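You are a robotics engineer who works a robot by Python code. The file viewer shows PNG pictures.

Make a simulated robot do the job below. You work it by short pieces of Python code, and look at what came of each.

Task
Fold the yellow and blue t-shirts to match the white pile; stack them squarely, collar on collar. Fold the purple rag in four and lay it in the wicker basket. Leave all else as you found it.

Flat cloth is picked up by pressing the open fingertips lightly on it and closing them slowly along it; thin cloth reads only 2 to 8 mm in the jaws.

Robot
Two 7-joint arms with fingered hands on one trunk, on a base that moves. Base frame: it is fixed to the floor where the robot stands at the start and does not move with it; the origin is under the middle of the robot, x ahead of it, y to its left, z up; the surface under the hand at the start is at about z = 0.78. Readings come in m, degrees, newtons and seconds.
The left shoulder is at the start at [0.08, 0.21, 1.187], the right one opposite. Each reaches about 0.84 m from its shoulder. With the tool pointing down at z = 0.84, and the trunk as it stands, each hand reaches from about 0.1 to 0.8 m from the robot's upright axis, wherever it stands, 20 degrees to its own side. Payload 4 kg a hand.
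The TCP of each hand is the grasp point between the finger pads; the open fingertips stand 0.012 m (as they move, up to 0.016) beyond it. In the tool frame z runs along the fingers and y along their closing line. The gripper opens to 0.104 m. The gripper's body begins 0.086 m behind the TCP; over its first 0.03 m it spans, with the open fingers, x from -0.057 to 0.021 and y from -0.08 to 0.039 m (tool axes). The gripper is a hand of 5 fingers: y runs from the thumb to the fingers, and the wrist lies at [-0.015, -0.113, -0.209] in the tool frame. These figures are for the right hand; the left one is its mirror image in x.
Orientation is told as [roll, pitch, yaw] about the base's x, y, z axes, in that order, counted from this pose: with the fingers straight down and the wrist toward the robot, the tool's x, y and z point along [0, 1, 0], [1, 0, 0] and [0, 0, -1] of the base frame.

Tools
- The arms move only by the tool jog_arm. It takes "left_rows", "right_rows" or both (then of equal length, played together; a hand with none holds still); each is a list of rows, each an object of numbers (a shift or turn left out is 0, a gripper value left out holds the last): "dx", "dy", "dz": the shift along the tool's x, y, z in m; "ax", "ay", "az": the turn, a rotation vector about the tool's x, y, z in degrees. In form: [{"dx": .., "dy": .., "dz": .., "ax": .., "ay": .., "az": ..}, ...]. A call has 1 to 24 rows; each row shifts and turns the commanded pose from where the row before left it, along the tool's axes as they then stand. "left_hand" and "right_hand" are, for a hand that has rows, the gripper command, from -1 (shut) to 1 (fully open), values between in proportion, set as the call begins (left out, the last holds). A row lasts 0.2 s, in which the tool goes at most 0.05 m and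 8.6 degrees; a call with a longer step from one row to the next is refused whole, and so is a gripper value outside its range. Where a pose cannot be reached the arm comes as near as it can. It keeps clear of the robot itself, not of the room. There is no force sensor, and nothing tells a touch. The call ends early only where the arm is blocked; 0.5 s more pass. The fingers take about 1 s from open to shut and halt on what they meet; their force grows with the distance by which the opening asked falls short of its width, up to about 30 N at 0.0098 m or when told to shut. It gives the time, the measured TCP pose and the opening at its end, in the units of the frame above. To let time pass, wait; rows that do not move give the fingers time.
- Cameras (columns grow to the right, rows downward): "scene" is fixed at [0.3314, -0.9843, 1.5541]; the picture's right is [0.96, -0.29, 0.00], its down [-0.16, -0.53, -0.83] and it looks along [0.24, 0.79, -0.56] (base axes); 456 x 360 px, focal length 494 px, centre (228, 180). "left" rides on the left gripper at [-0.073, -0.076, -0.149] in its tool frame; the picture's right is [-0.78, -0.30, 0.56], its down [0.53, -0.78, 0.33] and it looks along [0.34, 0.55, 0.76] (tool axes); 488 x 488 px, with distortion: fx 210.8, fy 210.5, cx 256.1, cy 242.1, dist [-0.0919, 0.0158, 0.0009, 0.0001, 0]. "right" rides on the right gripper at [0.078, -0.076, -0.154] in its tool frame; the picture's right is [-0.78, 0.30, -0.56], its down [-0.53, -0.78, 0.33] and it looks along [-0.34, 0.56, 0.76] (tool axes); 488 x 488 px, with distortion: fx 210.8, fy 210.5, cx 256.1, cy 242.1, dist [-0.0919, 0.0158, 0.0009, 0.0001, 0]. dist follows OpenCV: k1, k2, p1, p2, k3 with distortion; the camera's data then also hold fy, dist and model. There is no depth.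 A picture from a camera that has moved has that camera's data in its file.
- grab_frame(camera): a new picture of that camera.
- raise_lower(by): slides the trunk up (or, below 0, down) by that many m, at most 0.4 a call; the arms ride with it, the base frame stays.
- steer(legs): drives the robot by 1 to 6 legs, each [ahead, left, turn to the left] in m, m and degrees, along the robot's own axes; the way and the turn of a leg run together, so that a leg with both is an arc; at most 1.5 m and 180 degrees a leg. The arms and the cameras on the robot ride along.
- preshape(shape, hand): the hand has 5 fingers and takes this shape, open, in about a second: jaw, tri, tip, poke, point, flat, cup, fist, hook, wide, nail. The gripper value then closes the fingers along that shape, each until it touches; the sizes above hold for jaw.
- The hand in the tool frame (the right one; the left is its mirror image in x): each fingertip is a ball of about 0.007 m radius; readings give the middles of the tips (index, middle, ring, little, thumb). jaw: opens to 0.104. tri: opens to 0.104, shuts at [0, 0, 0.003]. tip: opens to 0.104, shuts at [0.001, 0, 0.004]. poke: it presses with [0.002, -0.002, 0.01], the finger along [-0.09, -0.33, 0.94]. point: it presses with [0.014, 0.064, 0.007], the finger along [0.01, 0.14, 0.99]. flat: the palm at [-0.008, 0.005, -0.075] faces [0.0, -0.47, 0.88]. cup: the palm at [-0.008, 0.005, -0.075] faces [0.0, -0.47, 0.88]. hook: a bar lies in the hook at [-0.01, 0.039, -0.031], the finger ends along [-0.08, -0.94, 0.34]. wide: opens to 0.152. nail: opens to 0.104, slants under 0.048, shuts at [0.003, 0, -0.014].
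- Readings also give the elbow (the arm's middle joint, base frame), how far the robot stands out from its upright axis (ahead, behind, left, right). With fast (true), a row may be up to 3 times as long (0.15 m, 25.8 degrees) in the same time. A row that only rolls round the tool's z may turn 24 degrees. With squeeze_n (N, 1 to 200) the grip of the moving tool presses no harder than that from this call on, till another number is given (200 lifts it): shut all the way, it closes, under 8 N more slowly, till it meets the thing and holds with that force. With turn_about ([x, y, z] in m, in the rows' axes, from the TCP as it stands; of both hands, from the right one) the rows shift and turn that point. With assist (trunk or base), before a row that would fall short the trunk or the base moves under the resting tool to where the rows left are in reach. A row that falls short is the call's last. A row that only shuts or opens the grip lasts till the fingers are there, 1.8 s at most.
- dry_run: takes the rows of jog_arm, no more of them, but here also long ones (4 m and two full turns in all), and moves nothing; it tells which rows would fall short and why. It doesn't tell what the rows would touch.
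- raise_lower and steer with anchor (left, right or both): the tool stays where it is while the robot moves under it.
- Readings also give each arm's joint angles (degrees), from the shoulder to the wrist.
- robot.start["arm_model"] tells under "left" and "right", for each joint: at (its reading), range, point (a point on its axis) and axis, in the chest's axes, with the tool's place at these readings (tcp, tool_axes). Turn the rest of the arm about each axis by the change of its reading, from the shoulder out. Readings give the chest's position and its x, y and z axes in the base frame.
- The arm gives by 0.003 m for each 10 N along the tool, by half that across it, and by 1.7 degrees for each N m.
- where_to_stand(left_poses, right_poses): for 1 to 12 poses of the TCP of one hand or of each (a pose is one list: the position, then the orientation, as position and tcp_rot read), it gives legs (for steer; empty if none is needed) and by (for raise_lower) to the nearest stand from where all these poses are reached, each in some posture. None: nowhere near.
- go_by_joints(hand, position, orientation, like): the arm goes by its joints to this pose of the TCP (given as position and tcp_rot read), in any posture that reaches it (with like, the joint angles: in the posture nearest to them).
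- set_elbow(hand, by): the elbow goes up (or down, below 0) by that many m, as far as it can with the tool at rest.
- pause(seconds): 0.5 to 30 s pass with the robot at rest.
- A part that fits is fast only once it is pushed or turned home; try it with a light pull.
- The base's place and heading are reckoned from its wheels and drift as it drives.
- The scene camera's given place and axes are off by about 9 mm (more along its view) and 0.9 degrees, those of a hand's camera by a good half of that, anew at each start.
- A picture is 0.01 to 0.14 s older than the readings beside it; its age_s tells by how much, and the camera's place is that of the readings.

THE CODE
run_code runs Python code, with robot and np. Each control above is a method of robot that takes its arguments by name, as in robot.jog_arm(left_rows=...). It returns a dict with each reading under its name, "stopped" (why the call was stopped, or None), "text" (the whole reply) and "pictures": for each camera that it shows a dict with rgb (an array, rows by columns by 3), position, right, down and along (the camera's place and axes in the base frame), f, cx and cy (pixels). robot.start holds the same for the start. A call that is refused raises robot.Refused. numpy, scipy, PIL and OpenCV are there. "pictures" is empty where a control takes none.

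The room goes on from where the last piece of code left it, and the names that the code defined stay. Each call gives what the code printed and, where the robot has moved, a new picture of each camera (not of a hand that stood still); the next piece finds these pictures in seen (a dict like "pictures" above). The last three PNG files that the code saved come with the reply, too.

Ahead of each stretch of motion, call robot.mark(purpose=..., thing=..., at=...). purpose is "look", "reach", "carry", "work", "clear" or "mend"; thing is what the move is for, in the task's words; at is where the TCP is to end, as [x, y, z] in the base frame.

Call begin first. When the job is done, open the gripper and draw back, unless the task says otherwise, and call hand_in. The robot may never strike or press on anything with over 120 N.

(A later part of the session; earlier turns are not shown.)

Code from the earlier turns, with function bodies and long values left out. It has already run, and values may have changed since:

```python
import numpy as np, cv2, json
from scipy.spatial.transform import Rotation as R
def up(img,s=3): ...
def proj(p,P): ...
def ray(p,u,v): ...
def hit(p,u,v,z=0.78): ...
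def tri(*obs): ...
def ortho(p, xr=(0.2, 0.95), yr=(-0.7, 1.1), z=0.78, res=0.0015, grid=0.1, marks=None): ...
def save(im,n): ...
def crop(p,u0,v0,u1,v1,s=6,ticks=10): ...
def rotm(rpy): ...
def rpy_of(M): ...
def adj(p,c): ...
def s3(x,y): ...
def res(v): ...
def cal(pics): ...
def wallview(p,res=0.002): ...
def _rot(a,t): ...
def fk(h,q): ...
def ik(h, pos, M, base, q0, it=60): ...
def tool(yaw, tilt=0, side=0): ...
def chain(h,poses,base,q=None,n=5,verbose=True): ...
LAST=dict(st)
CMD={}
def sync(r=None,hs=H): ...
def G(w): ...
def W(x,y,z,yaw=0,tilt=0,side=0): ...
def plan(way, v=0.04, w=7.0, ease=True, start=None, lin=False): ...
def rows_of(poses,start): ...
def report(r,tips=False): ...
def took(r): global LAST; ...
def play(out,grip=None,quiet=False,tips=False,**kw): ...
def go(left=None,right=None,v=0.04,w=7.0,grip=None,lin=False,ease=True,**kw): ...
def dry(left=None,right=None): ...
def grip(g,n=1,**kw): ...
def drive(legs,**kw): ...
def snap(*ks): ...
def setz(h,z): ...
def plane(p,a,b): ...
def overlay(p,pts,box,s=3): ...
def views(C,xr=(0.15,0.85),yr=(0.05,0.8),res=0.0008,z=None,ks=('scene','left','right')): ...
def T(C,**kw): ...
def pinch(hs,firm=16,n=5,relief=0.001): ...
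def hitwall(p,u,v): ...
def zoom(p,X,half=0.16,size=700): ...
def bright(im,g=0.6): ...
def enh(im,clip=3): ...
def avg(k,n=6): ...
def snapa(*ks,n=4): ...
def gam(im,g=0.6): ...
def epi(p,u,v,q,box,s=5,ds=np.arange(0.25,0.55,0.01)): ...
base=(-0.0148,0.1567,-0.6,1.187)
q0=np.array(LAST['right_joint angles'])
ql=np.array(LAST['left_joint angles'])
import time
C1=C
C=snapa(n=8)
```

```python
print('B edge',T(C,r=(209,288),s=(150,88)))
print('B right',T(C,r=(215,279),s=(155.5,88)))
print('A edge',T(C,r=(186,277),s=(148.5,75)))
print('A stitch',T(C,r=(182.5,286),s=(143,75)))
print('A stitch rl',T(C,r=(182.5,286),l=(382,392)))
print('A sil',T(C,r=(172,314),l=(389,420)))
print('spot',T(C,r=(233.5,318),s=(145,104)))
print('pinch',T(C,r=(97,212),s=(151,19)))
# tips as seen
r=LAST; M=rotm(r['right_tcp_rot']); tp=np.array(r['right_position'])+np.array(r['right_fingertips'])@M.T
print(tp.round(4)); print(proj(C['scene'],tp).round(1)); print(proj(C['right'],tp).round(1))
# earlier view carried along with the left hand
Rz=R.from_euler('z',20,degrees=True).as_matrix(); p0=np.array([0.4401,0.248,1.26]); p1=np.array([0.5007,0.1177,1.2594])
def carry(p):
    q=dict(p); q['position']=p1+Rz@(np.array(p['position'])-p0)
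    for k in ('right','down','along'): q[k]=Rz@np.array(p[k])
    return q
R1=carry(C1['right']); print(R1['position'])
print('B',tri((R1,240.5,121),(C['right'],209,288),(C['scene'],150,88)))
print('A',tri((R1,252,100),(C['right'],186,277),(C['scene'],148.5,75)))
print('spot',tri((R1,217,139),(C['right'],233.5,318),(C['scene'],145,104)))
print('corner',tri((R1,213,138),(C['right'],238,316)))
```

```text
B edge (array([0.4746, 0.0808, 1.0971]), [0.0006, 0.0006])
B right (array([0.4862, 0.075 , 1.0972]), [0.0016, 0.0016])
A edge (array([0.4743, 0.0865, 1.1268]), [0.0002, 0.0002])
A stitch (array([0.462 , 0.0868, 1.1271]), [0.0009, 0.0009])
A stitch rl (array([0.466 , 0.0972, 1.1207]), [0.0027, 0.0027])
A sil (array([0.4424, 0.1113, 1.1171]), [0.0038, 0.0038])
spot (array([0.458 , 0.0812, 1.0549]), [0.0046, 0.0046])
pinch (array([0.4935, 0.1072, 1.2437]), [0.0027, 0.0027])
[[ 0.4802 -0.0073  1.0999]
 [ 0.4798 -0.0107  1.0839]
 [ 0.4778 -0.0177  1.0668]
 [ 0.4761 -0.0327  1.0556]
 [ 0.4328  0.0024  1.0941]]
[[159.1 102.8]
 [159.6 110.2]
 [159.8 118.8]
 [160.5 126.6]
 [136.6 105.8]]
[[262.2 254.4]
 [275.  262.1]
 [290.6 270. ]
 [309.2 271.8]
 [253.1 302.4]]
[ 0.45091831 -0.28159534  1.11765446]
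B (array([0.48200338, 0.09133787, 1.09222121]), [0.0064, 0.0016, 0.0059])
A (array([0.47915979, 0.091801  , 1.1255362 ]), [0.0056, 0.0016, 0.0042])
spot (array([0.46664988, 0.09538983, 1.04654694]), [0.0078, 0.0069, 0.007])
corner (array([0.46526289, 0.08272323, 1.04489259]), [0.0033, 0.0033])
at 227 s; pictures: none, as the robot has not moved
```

```python
pL=np.array([0.5007,0.1177,1.2594]); Rz=R.from_euler('z',12,degrees=True).as_matrix()
Gp=pL+Rz@(np.array([0.487,0.088,1.074])-pL); print(Gp)
M=tool(-28,0,72); pre=Gp-0.04*M[:,2]
chain('right',[(0.455,-0.005,1.095,-15,0,80),(*pre,-28,0,72),(*Gp,-28,0,72)],base,np.array(LAST['right_joint angles']),n=6)
chain('left',[(0.50,0.12,1.26,-30,45,0),(0.50,0.12,1.26,-18,45,0)],base,np.array(LAST['left_joint angles']),n=6)
robot.mark(purpose='reach',thing='blue t-shirt, hem at the side seam',at=Gp.round(3).tolist())
r=go([W(0.50,0.12,1.26,-18,45)],[(pre,M)],v=0.015,w=4,grip={'right':0.022},tips=True)
time.sleep(1.0)
C2=C; C=snapa(n=6)
save(enh(bright(crop(C['scene'],125,60,190,130,12)),2),'s.png'); save(enh(bright(crop(C['right'],170,220,310,360,7)),2),'r.png'); save(bright(crop(C['left'],340,320,488,488,5)),'l.png')
```

```text
[0.49347436 0.08580063 1.074     ]
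r [  0.46  -0.     1.1  -15.     0.    80.  ] err 0.000 [ 78.  25. -59. 120.  76. -61.  48.] elb [ 0.07 -0.17  0.91] wr [ 0.29 -0.18  1.12]
r [ 4.80e-01  5.00e-02  1.09e+00 -2.80e+01  0.00e+00  7.20e+01] err 0.000 [ 61.  24. -64. 129.  32. -60.  79.] elb [ 0.1  -0.16  0.91] wr [ 0.28 -0.07  1.14]
r [  0.49   0.09   1.07 -28.     0.    72.  ] err 0.000 [ 52.  24. -64. 125.  22. -57.  85.] elb [ 0.12 -0.16  0.91] wr [ 0.3  -0.04  1.12]
l [  0.5    0.12   1.26 -30.    45.     0.  ] err 0.000 [ 13.  76. -42. 112.  28. -81.  37.] elb [0.35 0.44 1.1 ] wr [0.31 0.25 1.33]
l [  0.5    0.12   1.26 -18.    45.     0.  ] err 0.000 [  7.  80. -47. 111.  16. -93.  47.] elb [0.36 0.41 1.12] wr [0.29 0.2  1.33]
t=228.2 stop=None base=[-0.0148, 0.1567, -0.6] chest z=1.1882
 l pos=[0.4999, 0.1173, 1.2598] rot=[0.3, -45.0, -18.1] open=0.0 err_mm=[-0.1 -2.7 -0.2] 0.2deg elb=[0.36, 0.41, 1.125] q=[6, 80, -47, 111, 15, -93, 47]
   tips=[[-0.0033, 0.0009, 0.0024], [0.0107, 0.0009, 0.0051], [0.028, -0.0004, -0.0005], [0.0419, 0.0016, -0.0123], [0.001, -0.007, 0.0028]] z=[1.2587 1.2569 1.26   1.2698 1.2529]
 r pos=[0.4764, 0.0509, 1.0868] rot=[72.0, 0.1, -27.9] open=0.0196 err_mm=[ 0.8 -1.3  0.4] 0.1deg elb=[0.102, -0.165, 0.912] q=[61, 25, -64, 129, 32, -60, 79]
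   tips=[[0.0066, 0.0186, 0.0042], [-0.0119, 0.0181, 0.0046], [-0.0276, 0.0186, 0.0001], [-0.0424, 0.0193, -0.0116], [-0.0002, -0.0175, 0.0031]] z=[1.0917 1.074  1.0605 1.05   1.0857]
at 229 s; pictures: scene, right, left, s.png, r.png, l.png
```

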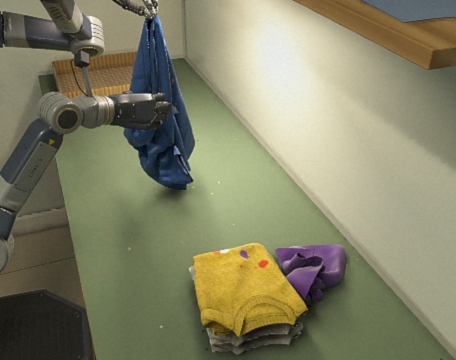

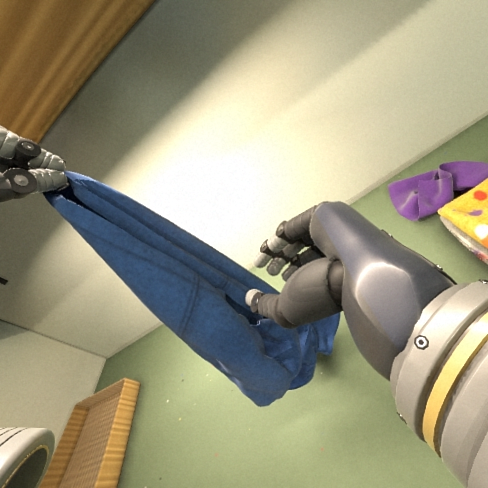

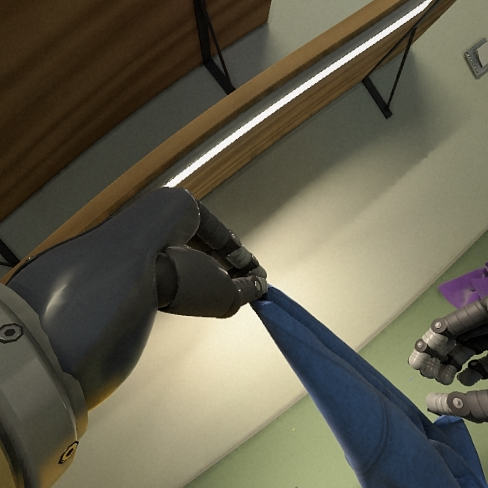

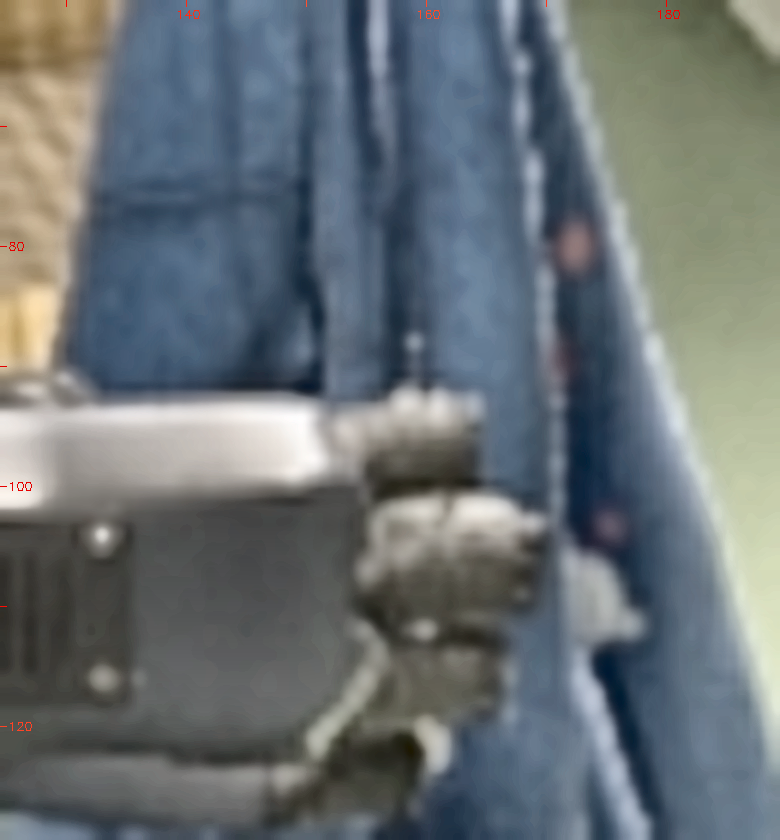

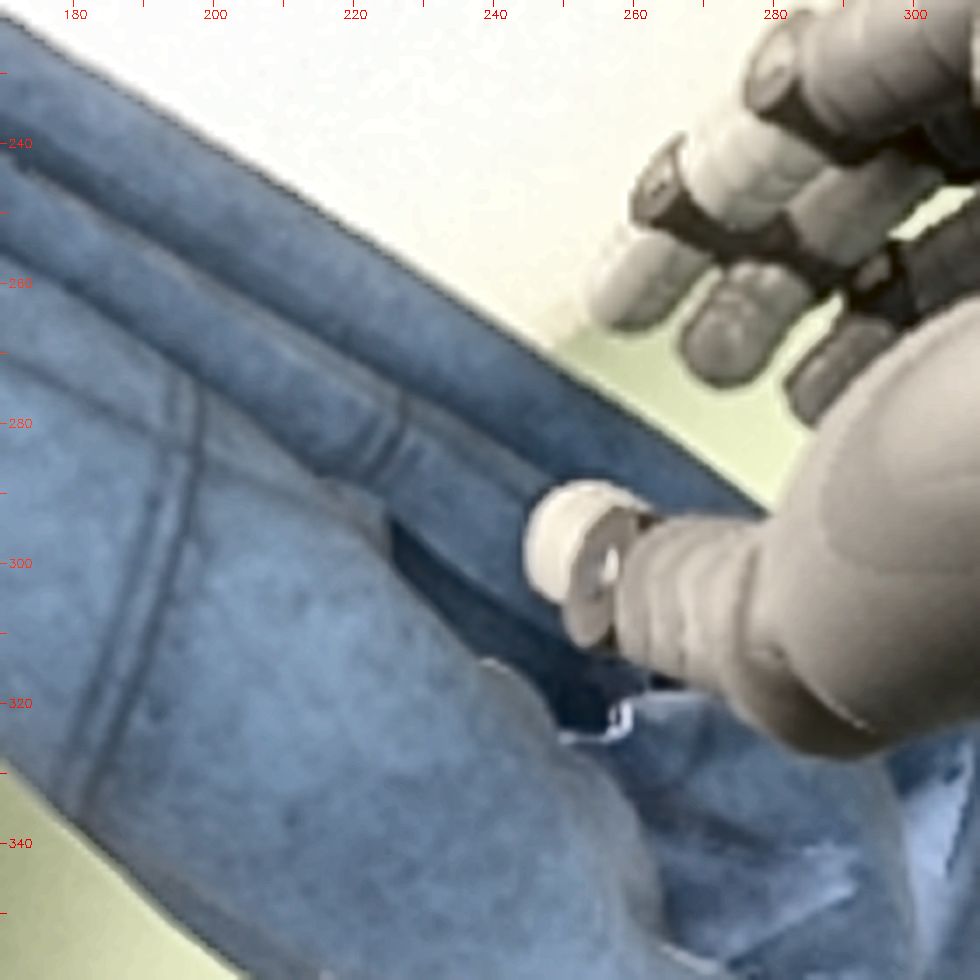

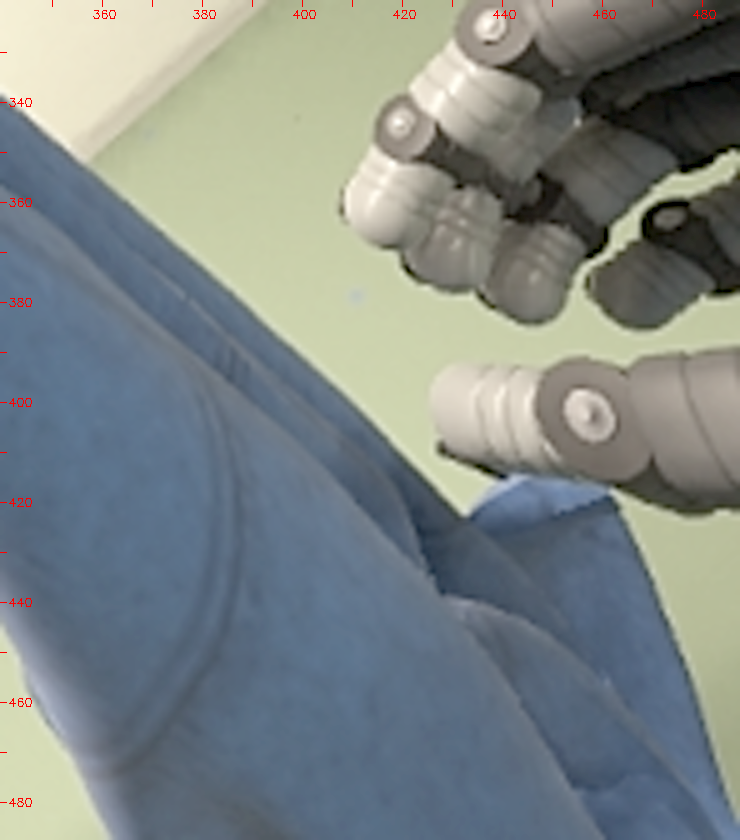

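```python
r=LAST; M=rotm(r['right_tcp_rot']); P=np.array(r['right_position']); tp=P+np.array(r['right_fingertips'])@M.T
print(tp.round(4)); print(proj(C['left'],tp).round(1)); print(proj(C['right'],tp).round(1))
for n,a,b in [('thumb',(252,296),(435,401)),('index',(259,261),(417,361)),('B seam mid',(224,283),(386,393)),('B stitch',(227,277),(386,387)),('A stitch',(196,283),(375,390))]:
    X,e=T(C,r=a,l=b); print(n,X,e,'tool',((X-P)@M).round(4))
for n,uv in [('gap',(241,309)),('edge',(243,305)),('gapL',(238,314)),('B edge',(220,288))]:
    d=ray(C['right'],*uv); o=C['right']['position']
    print(n,[ (((o+d*t)-P)@M).round(3).tolist() for t in (0.225,0.235,0.245,0.255)])
```

```text
[[0.4957 0.0475 1.0917]
 [0.4927 0.0431 1.074 ]
 [0.4889 0.0348 1.0605]
 [0.4821 0.0206 1.05  ]
 [0.4623 0.0616 1.0857]]
[[412.6 361.3]
 [425.5 371.5]
 [440.2 377.4]
 [461.4 380. ]
 [431.4 401.2]]
[[256.8 258.9]
 [270.9 268.8]
 [285.4 275. ]
 [304.1 279. ]
 [251.3 296. ]]
thumb [0.4597 0.0595 1.0878] [0.0002, 0.0002] tool [ 0.0009 -0.0188 -0.0005]
index [0.4916 0.045  1.0926] [0.0008, 0.0008] tool [0.0061 0.0162 0.    ]
B seam mid [0.4867 0.0878 1.0927] [0.0006, 0.0006] tool [ 0.0172 -0.0082  0.0338]
B stitch [0.4919 0.084  1.0926] [0.001, 0.001] tool [ 0.0168 -0.0018  0.0329]
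A stitch [0.4722 0.0944 1.1221] [0.0002, 0.0002] tool [ 0.0448 -0.0241  0.0238]
gap [[-0.012, -0.022, 0.038], [-0.016, -0.019, 0.047], [-0.02, -0.016, 0.055], [-0.025, -0.014, 0.064]]
edge [[-0.012, -0.017, 0.037], [-0.016, -0.014, 0.045], [-0.02, -0.012, 0.054], [-0.025, -0.009, 0.062]]
gapL [[-0.012, -0.027, 0.04], [-0.016, -0.025, 0.048], [-0.02, -0.022, 0.057], [-0.024, -0.02, 0.066]]
B edge [[0.015, -0.01, 0.045], [0.012, -0.007, 0.054], [0.009, -0.004, 0.063], [0.006, -0.001, 0.072]]
at 229 s; pictures: none, as the robot has not moved
```

```python
P0,M0=CMD['right']
th_t=np.array([0,-0.0175,0.003])
M1=tool(-37,0,72)
th_mid=P0+M0@np.array([-0.007,-0.026,0.026]); th_end=P0+M0@np.array([-0.009,-0.022,0.051])
Mm=tool(-34,0,72)
r=go(None,[(th_mid-Mm@th_t,Mm),(th_end-M1@th_t,M1)],v=0.012,w=4,tips=True)
time.sleep(0.5)
C3=C; C=snapa(n=6)
save(enh(bright(crop(C['scene'],125,60,190,130,12)),2),'s.png'); save(enh(bright(crop(C['right'],170,220,310,360,7)),2),'r.png'); save(bright(crop(C['left'],340,320,488,488,5)),'l.png')
```

```text
t=231.5 stop=None base=[-0.0148, 0.1567, -0.6] chest z=1.1882
 l pos=[0.5006, 0.1181, 1.26] rot=[0.3, -45.0, -18.1] open=0.0 err_mm=[ 0.6 -1.9  0. ] 0.2deg elb=[0.36, 0.411, 1.125] q=[7, 80, -47, 111, 15, -93, 46]
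   tips=[[-0.0033, 0.0009, 0.0024], [0.0107, 0.0009, 0.0051], [0.028, -0.0004, -0.0005], [0.0419, 0.0016, -0.0123], [0.001, -0.007, 0.0028]] z=[1.2589 1.2571 1.2602 1.27   1.2531]
 r pos=[0.4906, 0.0887, 1.0632] rot=[71.9, 0.3, -37.0] open=0.0196 err_mm=[ 0.7 -1.4  0.2] 0.3deg elb=[0.103, -0.124, 0.899] q=[46, 17, -66, 128, 1, -59, 94]
   tips=[[0.0066, 0.0186, 0.0042], [-0.0119, 0.0181, 0.0046], [-0.0276, 0.0186, 0.0001], [-0.0424, 0.0193, -0.0116], [-0.0002, -0.0175, 0.0031]] z=[1.0681 1.0504 1.0368 1.0264 1.0621]
at 232 s; pictures: scene, right, s.png, r.png, l.png
```

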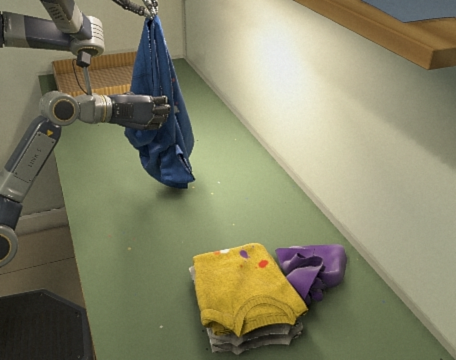

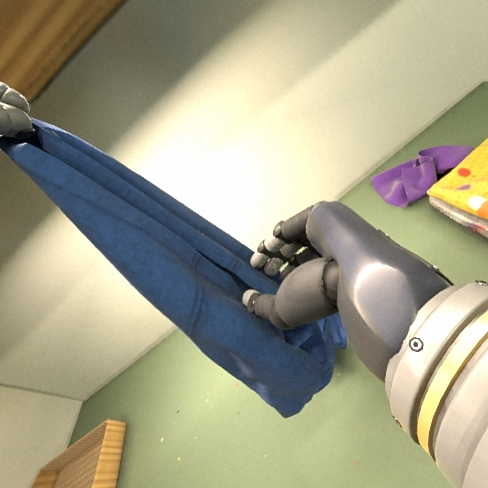

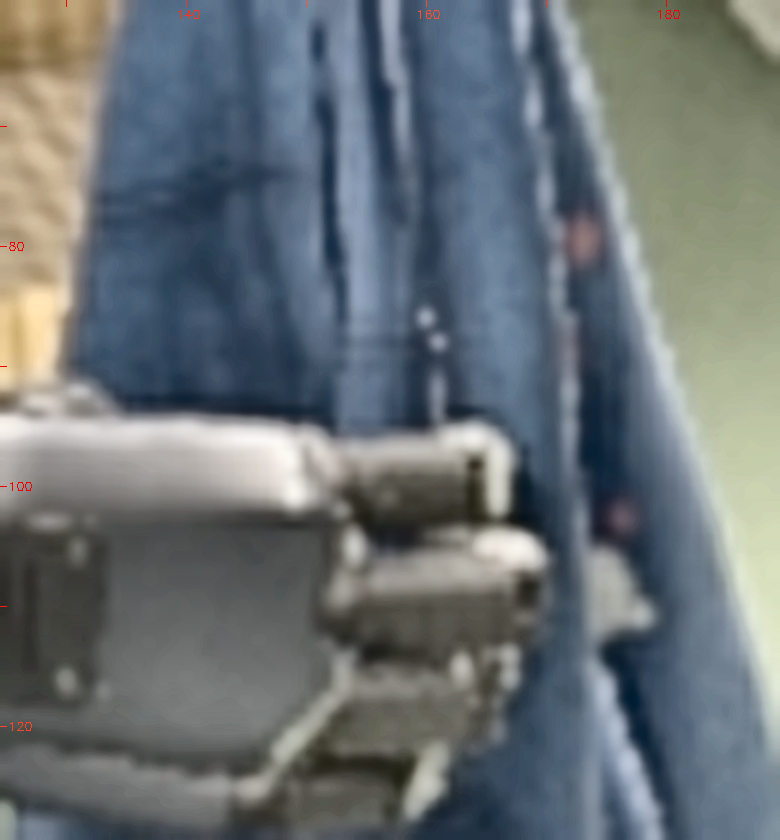

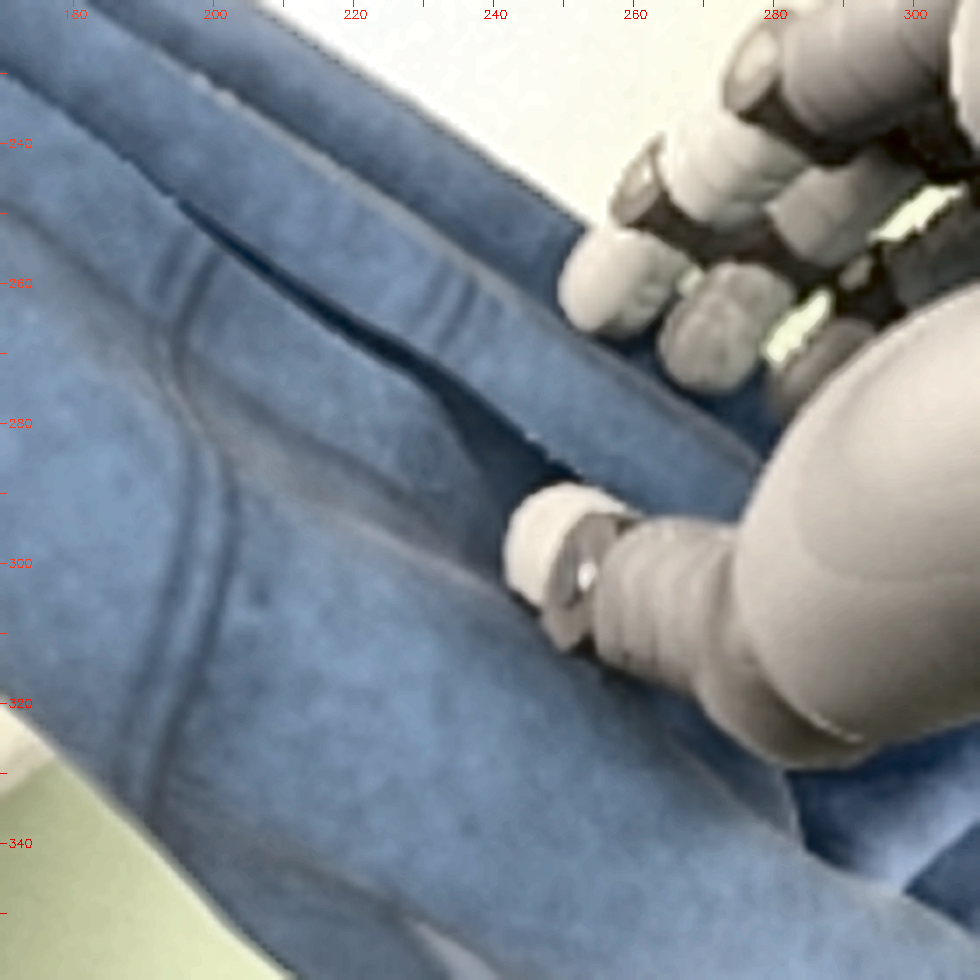

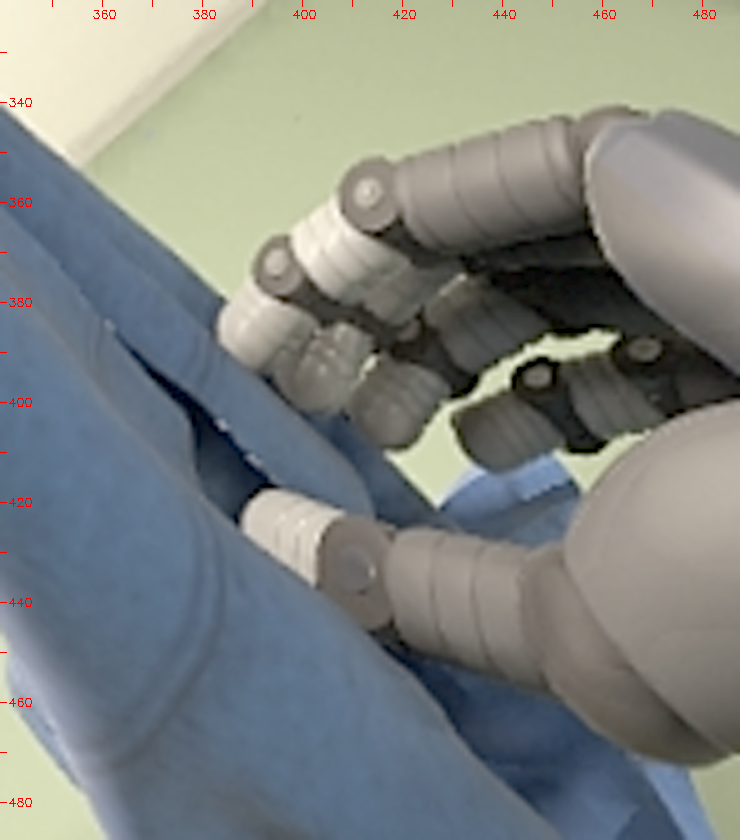

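```python
r=LAST; M=rotm(r['right_tcp_rot']); P=np.array(r['right_position'])
for n,a,b in [('thumb',(249.5,297),(395,424)),('index',(257,259),(390,385)),('B seam edge',(230,270),(377,397)),('B seam mid',(234,264),(381,391)),('edge',(246,283),(388,409))]:
    X,e=T(C,r=a,l=b); print(n,X,e,'tool',((X-P)@M).round(4))
```

```text
thumb [0.4775 0.1001 1.063 ] [0.001, 0.001] tool [ 0.0001 -0.0173  0.0013]
index [0.5078 0.0795 1.0679] [0.0005, 0.0005] tool [0.0055 0.0192 0.0014]
B seam edge [0.4897 0.0979 1.0897] [0.0006, 0.0006] tool [ 0.0273 -0.0064 -0.0018]
B seam mid [0.4901 0.0914 1.0921] [0.0008, 0.0008] tool [ 0.028  -0.0022 -0.0072]
edge [0.4883 0.0968 1.0689] [0.0009, 0.0009] tool [ 0.007  -0.0067  0.0031]
at 232 s; pictures: none, as the robot has not moved
```

```python
P0,M0=CMD['right']
r=go(None,[(P0+M0@np.array([0.005,0.0,0.009]),M0)],v=0.008,quiet=True)
r=play({'right':[CMD['right']]*5},{'right':0},squeeze_n=9,tips=True)
time.sleep(0.5)
C=snapa(n=6)
save(enh(bright(crop(C['scene'],125,60,190,130,12)),2),'s.png'); save(enh(bright(crop(C['right'],170,220,310,360,7)),2),'r.png'); save(bright(crop(C['left'],340,320,488,488,5)),'l.png')
```

```text
t=234.4 stop=None base=[-0.0148, 0.1567, -0.6] chest z=1.1882
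 l pos=[0.5006, 0.1181, 1.26] rot=[0.3, -45.0, -18.1] open=0.0 err_mm=[ 0.6 -1.9  0. ] 0.2deg elb=[0.36, 0.411, 1.125] q=[7, 80, -47, 111, 15, -93, 46]
   tips=[[-0.0033, 0.0009, 0.0024], [0.0107, 0.0009, 0.0051], [0.028, -0.0004, -0.0005], [0.0419, 0.0016, -0.0123], [0.001, -0.007, 0.0028]] z=[1.2589 1.2571 1.2602 1.27   1.2531]
 r pos=[0.4963, 0.0964, 1.0653] rot=[71.9, 0.3, -37.0] open=0.0 err_mm=[ 0.3 -1.8  0.4] 0.3deg elb=[0.117, -0.13, 0.903] q=[43, 20, -65, 126, -1, -60, 98]
   tips=[[0.0057, 0.002, 0.0037], [-0.0126, 0.0035, 0.0042], [-0.0287, -0.0008, 0.0007], [-0.0419, 0.0015, -0.0119], [-0.0022, -0.0076, 0.0036]] z=[1.0696 1.052  1.0378 1.0292 1.0621]
at 236 s; pictures: scene, right, s.png, r.png, l.png
```

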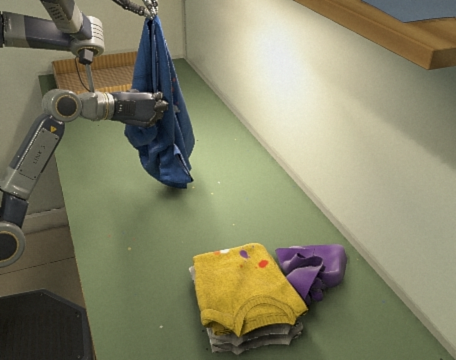

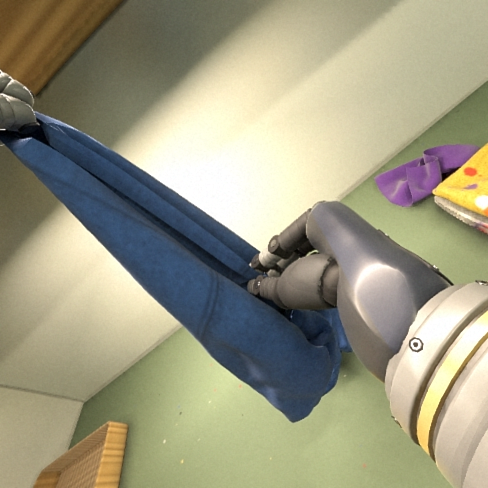

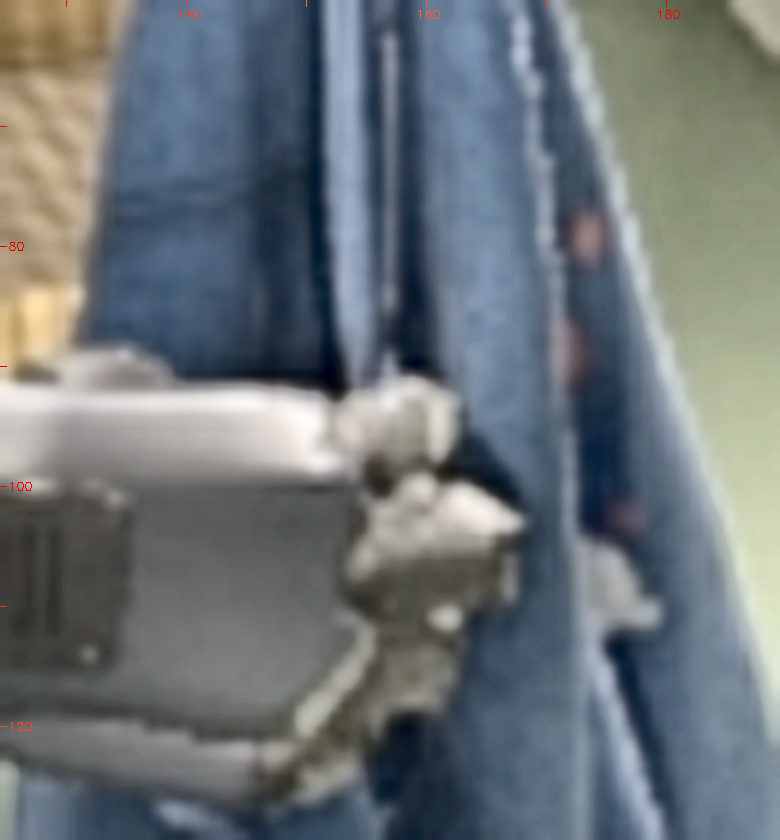

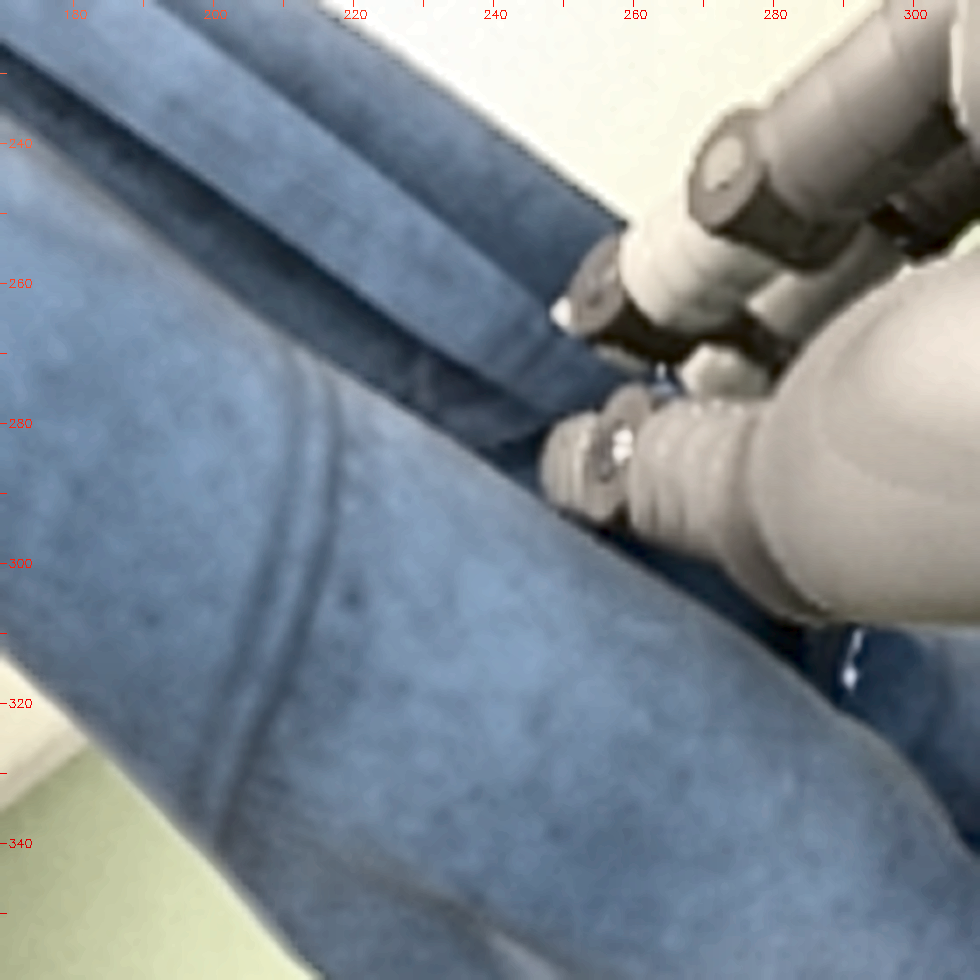

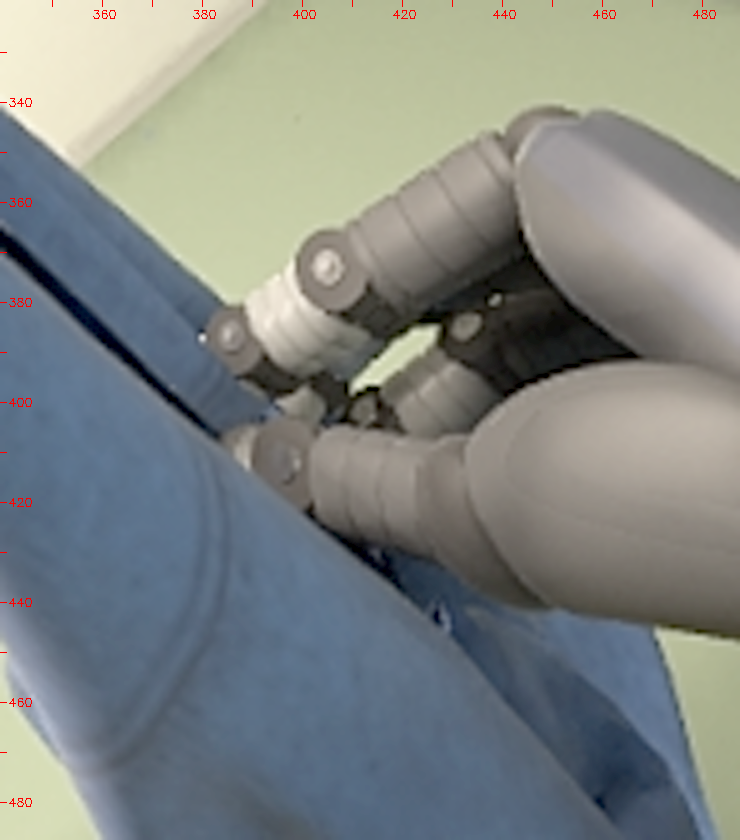

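```python
Rp=[(0.496,0.098,1.065,-37,0,72),(0.485,0.03,1.11,-22,8,62),(0.48,-0.01,1.19,-8,25,38),(0.48,0.0,1.27,0,42,15),(0.475,0.05,1.325,0,52,5)]
Lp=[(0.50,0.12,1.26,-18,45,0),(0.495,0.135,1.255,-20,43,-3),(0.49,0.16,1.235,-22,38,-12),(0.48,0.165,1.21,-18,25,-32),(0.47,0.14,1.175,-8,10,-55)]
chain('right',Rp,base,np.array(LAST['right_joint angles']),n=6); chain('left',Lp,base,np.array(LAST['left_joint angles']),n=6)
print([round(float(np.linalg.norm(np.array(a[:3])-b[:3])),3) for a,b in zip(Rp,Lp)])
```

```text
r [  0.5    0.1    1.06 -37.     0.    72.  ] err 0.000 [ 43.  19. -65. 126.  -1. -60.  98.] elb [ 0.12 -0.13  0.9 ] wr [0.28 0.   1.12]
r [ 4.80e-01  3.00e-02  1.11e+00 -2.20e+01  8.00e+00  6.20e+01] err 0.000 [ 60.  40. -58. 126.  44. -64.  72.] elb [ 0.14 -0.22  0.95] wr [ 0.3  -0.1   1.18]
r [ 4.80e-01 -1.00e-02  1.19e+00 -8.00e+00  2.50e+01  3.80e+01] err 0.000 [ 60.  68. -47. 122.  62. -71.  56.] elb [ 0.19 -0.3   1.06] wr [ 0.29 -0.13  1.28]
r [ 0.48  0.    1.27  0.   42.   15.  ] err 0.000 [ 55.  88. -44. 123.  51. -77.  58.] elb [ 0.23 -0.31  1.16] wr [ 0.26 -0.07  1.34]
r [4.80e-01 5.00e-02 1.32e+00 0.00e+00 5.20e+01 5.00e+00] err 0.000 [ 42. 105. -49. 121.  39. -89.  70.] elb [ 0.27 -0.26  1.26] wr [0.24 0.02 1.36]
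l [  0.5    0.12   1.26 -18.    45.     0.  ] err 0.000 [  7.  80. -47. 111.  15. -93.  46.] elb [0.36 0.41 1.12] wr [0.29 0.2  1.33]
l [  0.5    0.14   1.25 -20.    43.    -3.  ] err 0.000 [ 11.  77. -43. 114.  22. -90.  43.] elb [0.35 0.43 1.11] wr [0.29 0.24 1.33]
l [  0.49   0.16   1.24 -22.    38.   -12.  ] err 0.000 [ 17.  70. -35. 115.  37. -86.  37.] elb [0.33 0.46 1.07] wr [0.31 0.29 1.32]
l [  0.48   0.16   1.21 -18.    25.   -32.  ] err 0.000 [ 18.  64. -27. 110.  54. -87.  39.] elb [0.32 0.45 1.04] wr [0.35 0.34 1.32]
l [  0.47   0.14   1.18  -8.    10.   -55.  ] err 0.000 [ 15.  52. -24. 111.  54. -84.  55.] elb [0.29 0.43 0.99] wr [0.37 0.34 1.26]
[0.196, 0.179, 0.176, 0.176, 0.175]
at 236 s; pictures: none, as the robot has not moved
```

```python
robot.mark(purpose='work',thing='blue t-shirt, lift the hem corner',at=[0.48,0.0,1.27])
Rp[3]=(0.48,0.0,1.27,6,42,15)
r=go([W(*p) for p in Lp[1:4]],[W(*p) for p in Rp[1:4]],v=0.022,w=7,squeeze_n=12,tips=True)
time.sleep(0.8)
C=snapa(n=4)
save(bright(crop(C['scene'],60,0,240,220,4)),'s.png'); save(bright(crop(C['right'],0,150,488,488,2)),'r.png'); save(bright(crop(C['left'],150,150,488,488,3)),'l.png')
```

```text
t=239.3 stop=None base=[-0.0148, 0.1567, -0.6] chest z=1.1877
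 l pos=[0.4804, 0.1636, 1.2097] rot=[-31.8, -25.2, -18.0] open=0.0 err_mm=[ 0.4 -1.4 -0.3] 0.3deg elb=[0.317, 0.455, 1.042] q=[18, 64, -27, 110, 53, -87, 40]
   tips=[[-0.0049, 0.0011, 0.0025], [0.0104, 0.0018, 0.0053], [0.028, -0.0004, -0.0005], [0.0419, 0.0016, -0.0123], [0.001, -0.007, 0.0028]] z=[1.2106 1.2014 1.1966 1.1999 1.2041]
 r pos=[0.4801, -0.0019, 1.2694] rot=[15.3, -41.9, 5.8] open=0.0 err_mm=[ 0.1 -1.9 -0.6] 0.2deg elb=[0.206, -0.314, 1.148] q=[58, 85, -43, 121, 59, -70, 50]
   tips=[[0.005, 0.0043, 0.0037], [-0.0113, 0.0047, 0.0046], [-0.0287, -0.0008, 0.0007], [-0.0419, 0.0015, -0.0119], [-0.0032, -0.0039, 0.003]] z=[1.2706 1.267  1.2627 1.2707 1.264 ]
at 242 s; pictures: scene, right, left, s.png, r.png, l.png
```

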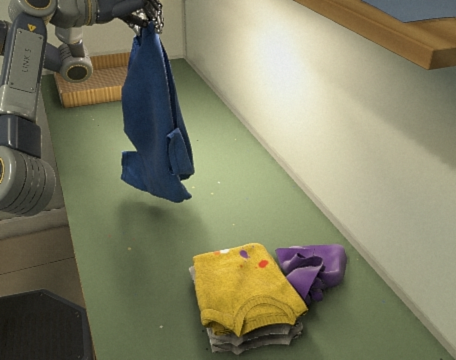

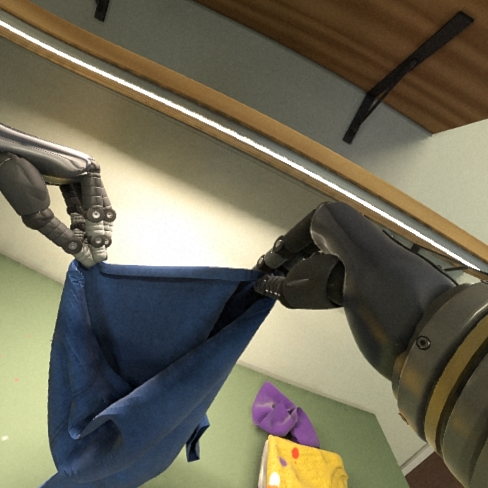

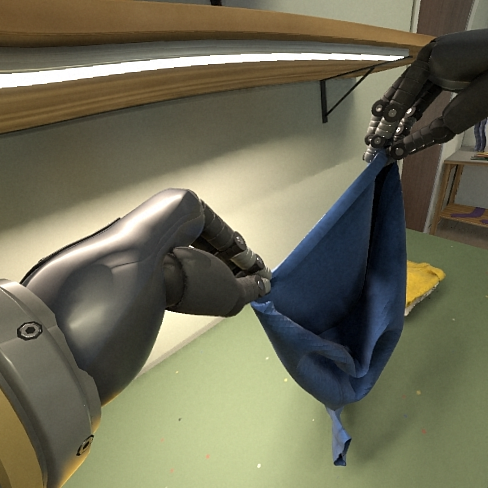

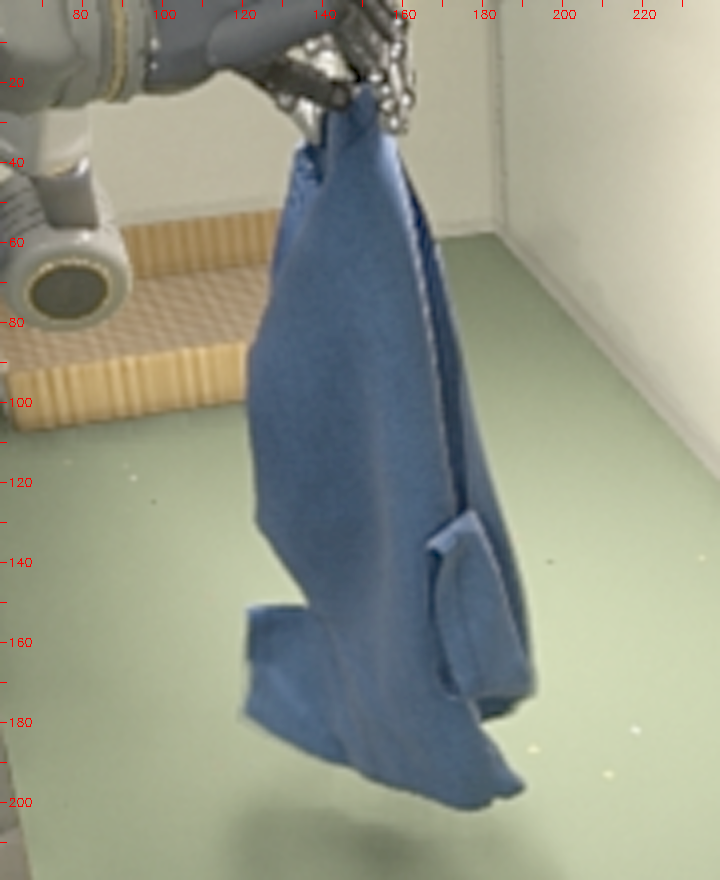

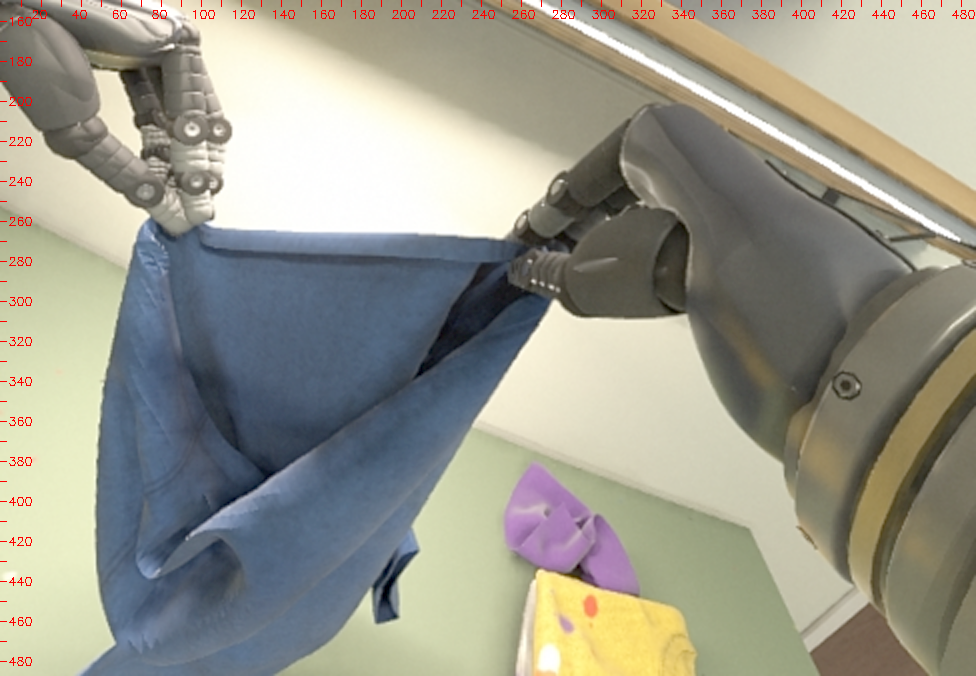

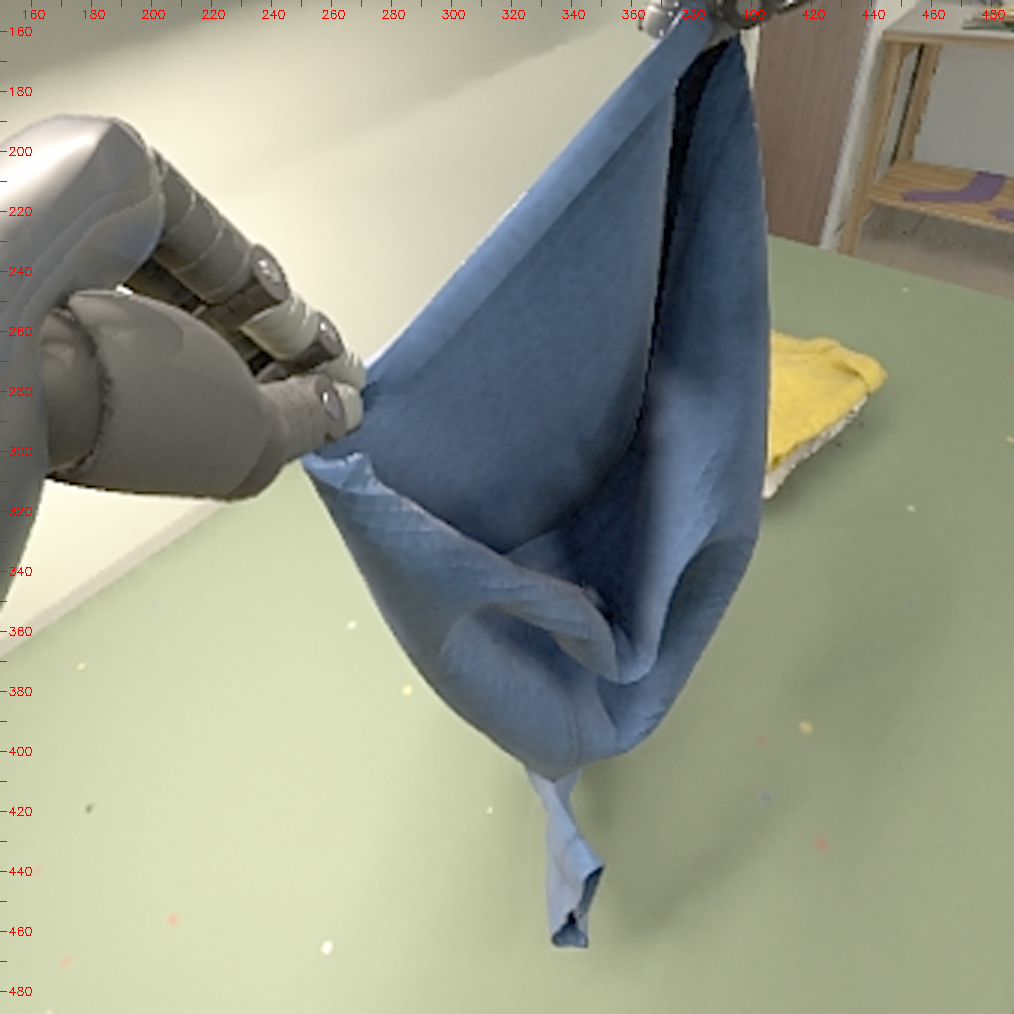

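```python
L1=[(0.47,0.15,1.18,-5,14,-52),(0.455,0.112,1.168,12,5,-68)]; R1=[(0.478,0.025,1.305,4,48,8),(0.475,0.05,1.325,2,52,5)]
chain('left',[Lp[3]]+L1+[(0.44,0.13,1.03,12,5,-68)],base,np.array(LAST['left_joint angles']),n=6)
r=go([W(*p) for p in L1],[W(*p) for p in R1],v=0.022,w=7,tips=True)
time.sleep(0.8)
C=snapa(n=4)
save(bright(crop(C['scene'],60,0,240,220,4)),'s.png'); save(bright(crop(C['right'],100,200,400,488,3)),'r.png'); save(bright(crop(C['left'],150,150,488,488,3)),'l.png')
```

```text
l [  0.48   0.16   1.21 -18.    25.   -32.  ] err 0.000 [ 18.  64. -27. 110.  54. -87.  39.] elb [0.32 0.45 1.04] wr [0.35 0.34 1.32]
l [  0.47   0.15   1.18  -5.    14.   -52.  ] err 0.000 [ 16.  52. -25. 115.  49. -84.  56.] elb [0.29 0.43 0.99] wr [0.35 0.34 1.27]
l [  0.46   0.11   1.17  12.     5.   -68.  ] err 0.000 [  6.  40. -29. 124.  24. -80.  82.] elb [0.25 0.39 0.95] wr [0.3  0.28 1.22]
l [  0.44   0.13   1.03  12.     5.   -68.  ] err 0.000 [ 17.   3. -35. 124.  24. -54.  55.] elb [0.07 0.38 0.89] wr [0.28 0.3  1.08]
t=244.0 stop=None base=[-0.0148, 0.1567, -0.6] chest z=1.1881
 l pos=[0.4552, 0.1105, 1.1678] rot=[-67.9, -5.3, 12.0] open=0.0 err_mm=[ 0.2 -1.5 -0.2] 0.3deg elb=[0.247, 0.392, 0.947] q=[6, 40, -29, 125, 23, -80, 82]
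   tips=[[-0.0054, 0.0003, 0.0044], [0.0113, 0.0014, 0.005], [0.028, -0.0004, -0.0005], [0.0419, 0.0016, -0.0123], [0.001, -0.007, 0.0028]] z=[1.1712 1.1556 1.1421 1.1339 1.1652]
 r pos=[0.4756, 0.0474, 1.3247] rot=[5.4, -52.2, 1.7] open=0.0 err_mm=[ 0.6 -2.6 -0.3] 0.3deg elb=[0.271, -0.265, 1.236] q=[42, 102, -47, 122, 38, -88, 66]
   tips=[[0.005, 0.0043, 0.0037], [-0.0113, 0.0047, 0.0046], [-0.0287, -0.0008, 0.0007], [-0.0419, 0.0015, -0.0119], [-0.0032, -0.0039, 0.003]] z=[1.3261 1.325  1.322  1.3307 1.3196]
at 248 s; pictures: scene, right, left, s.png, r.png, l.png
```

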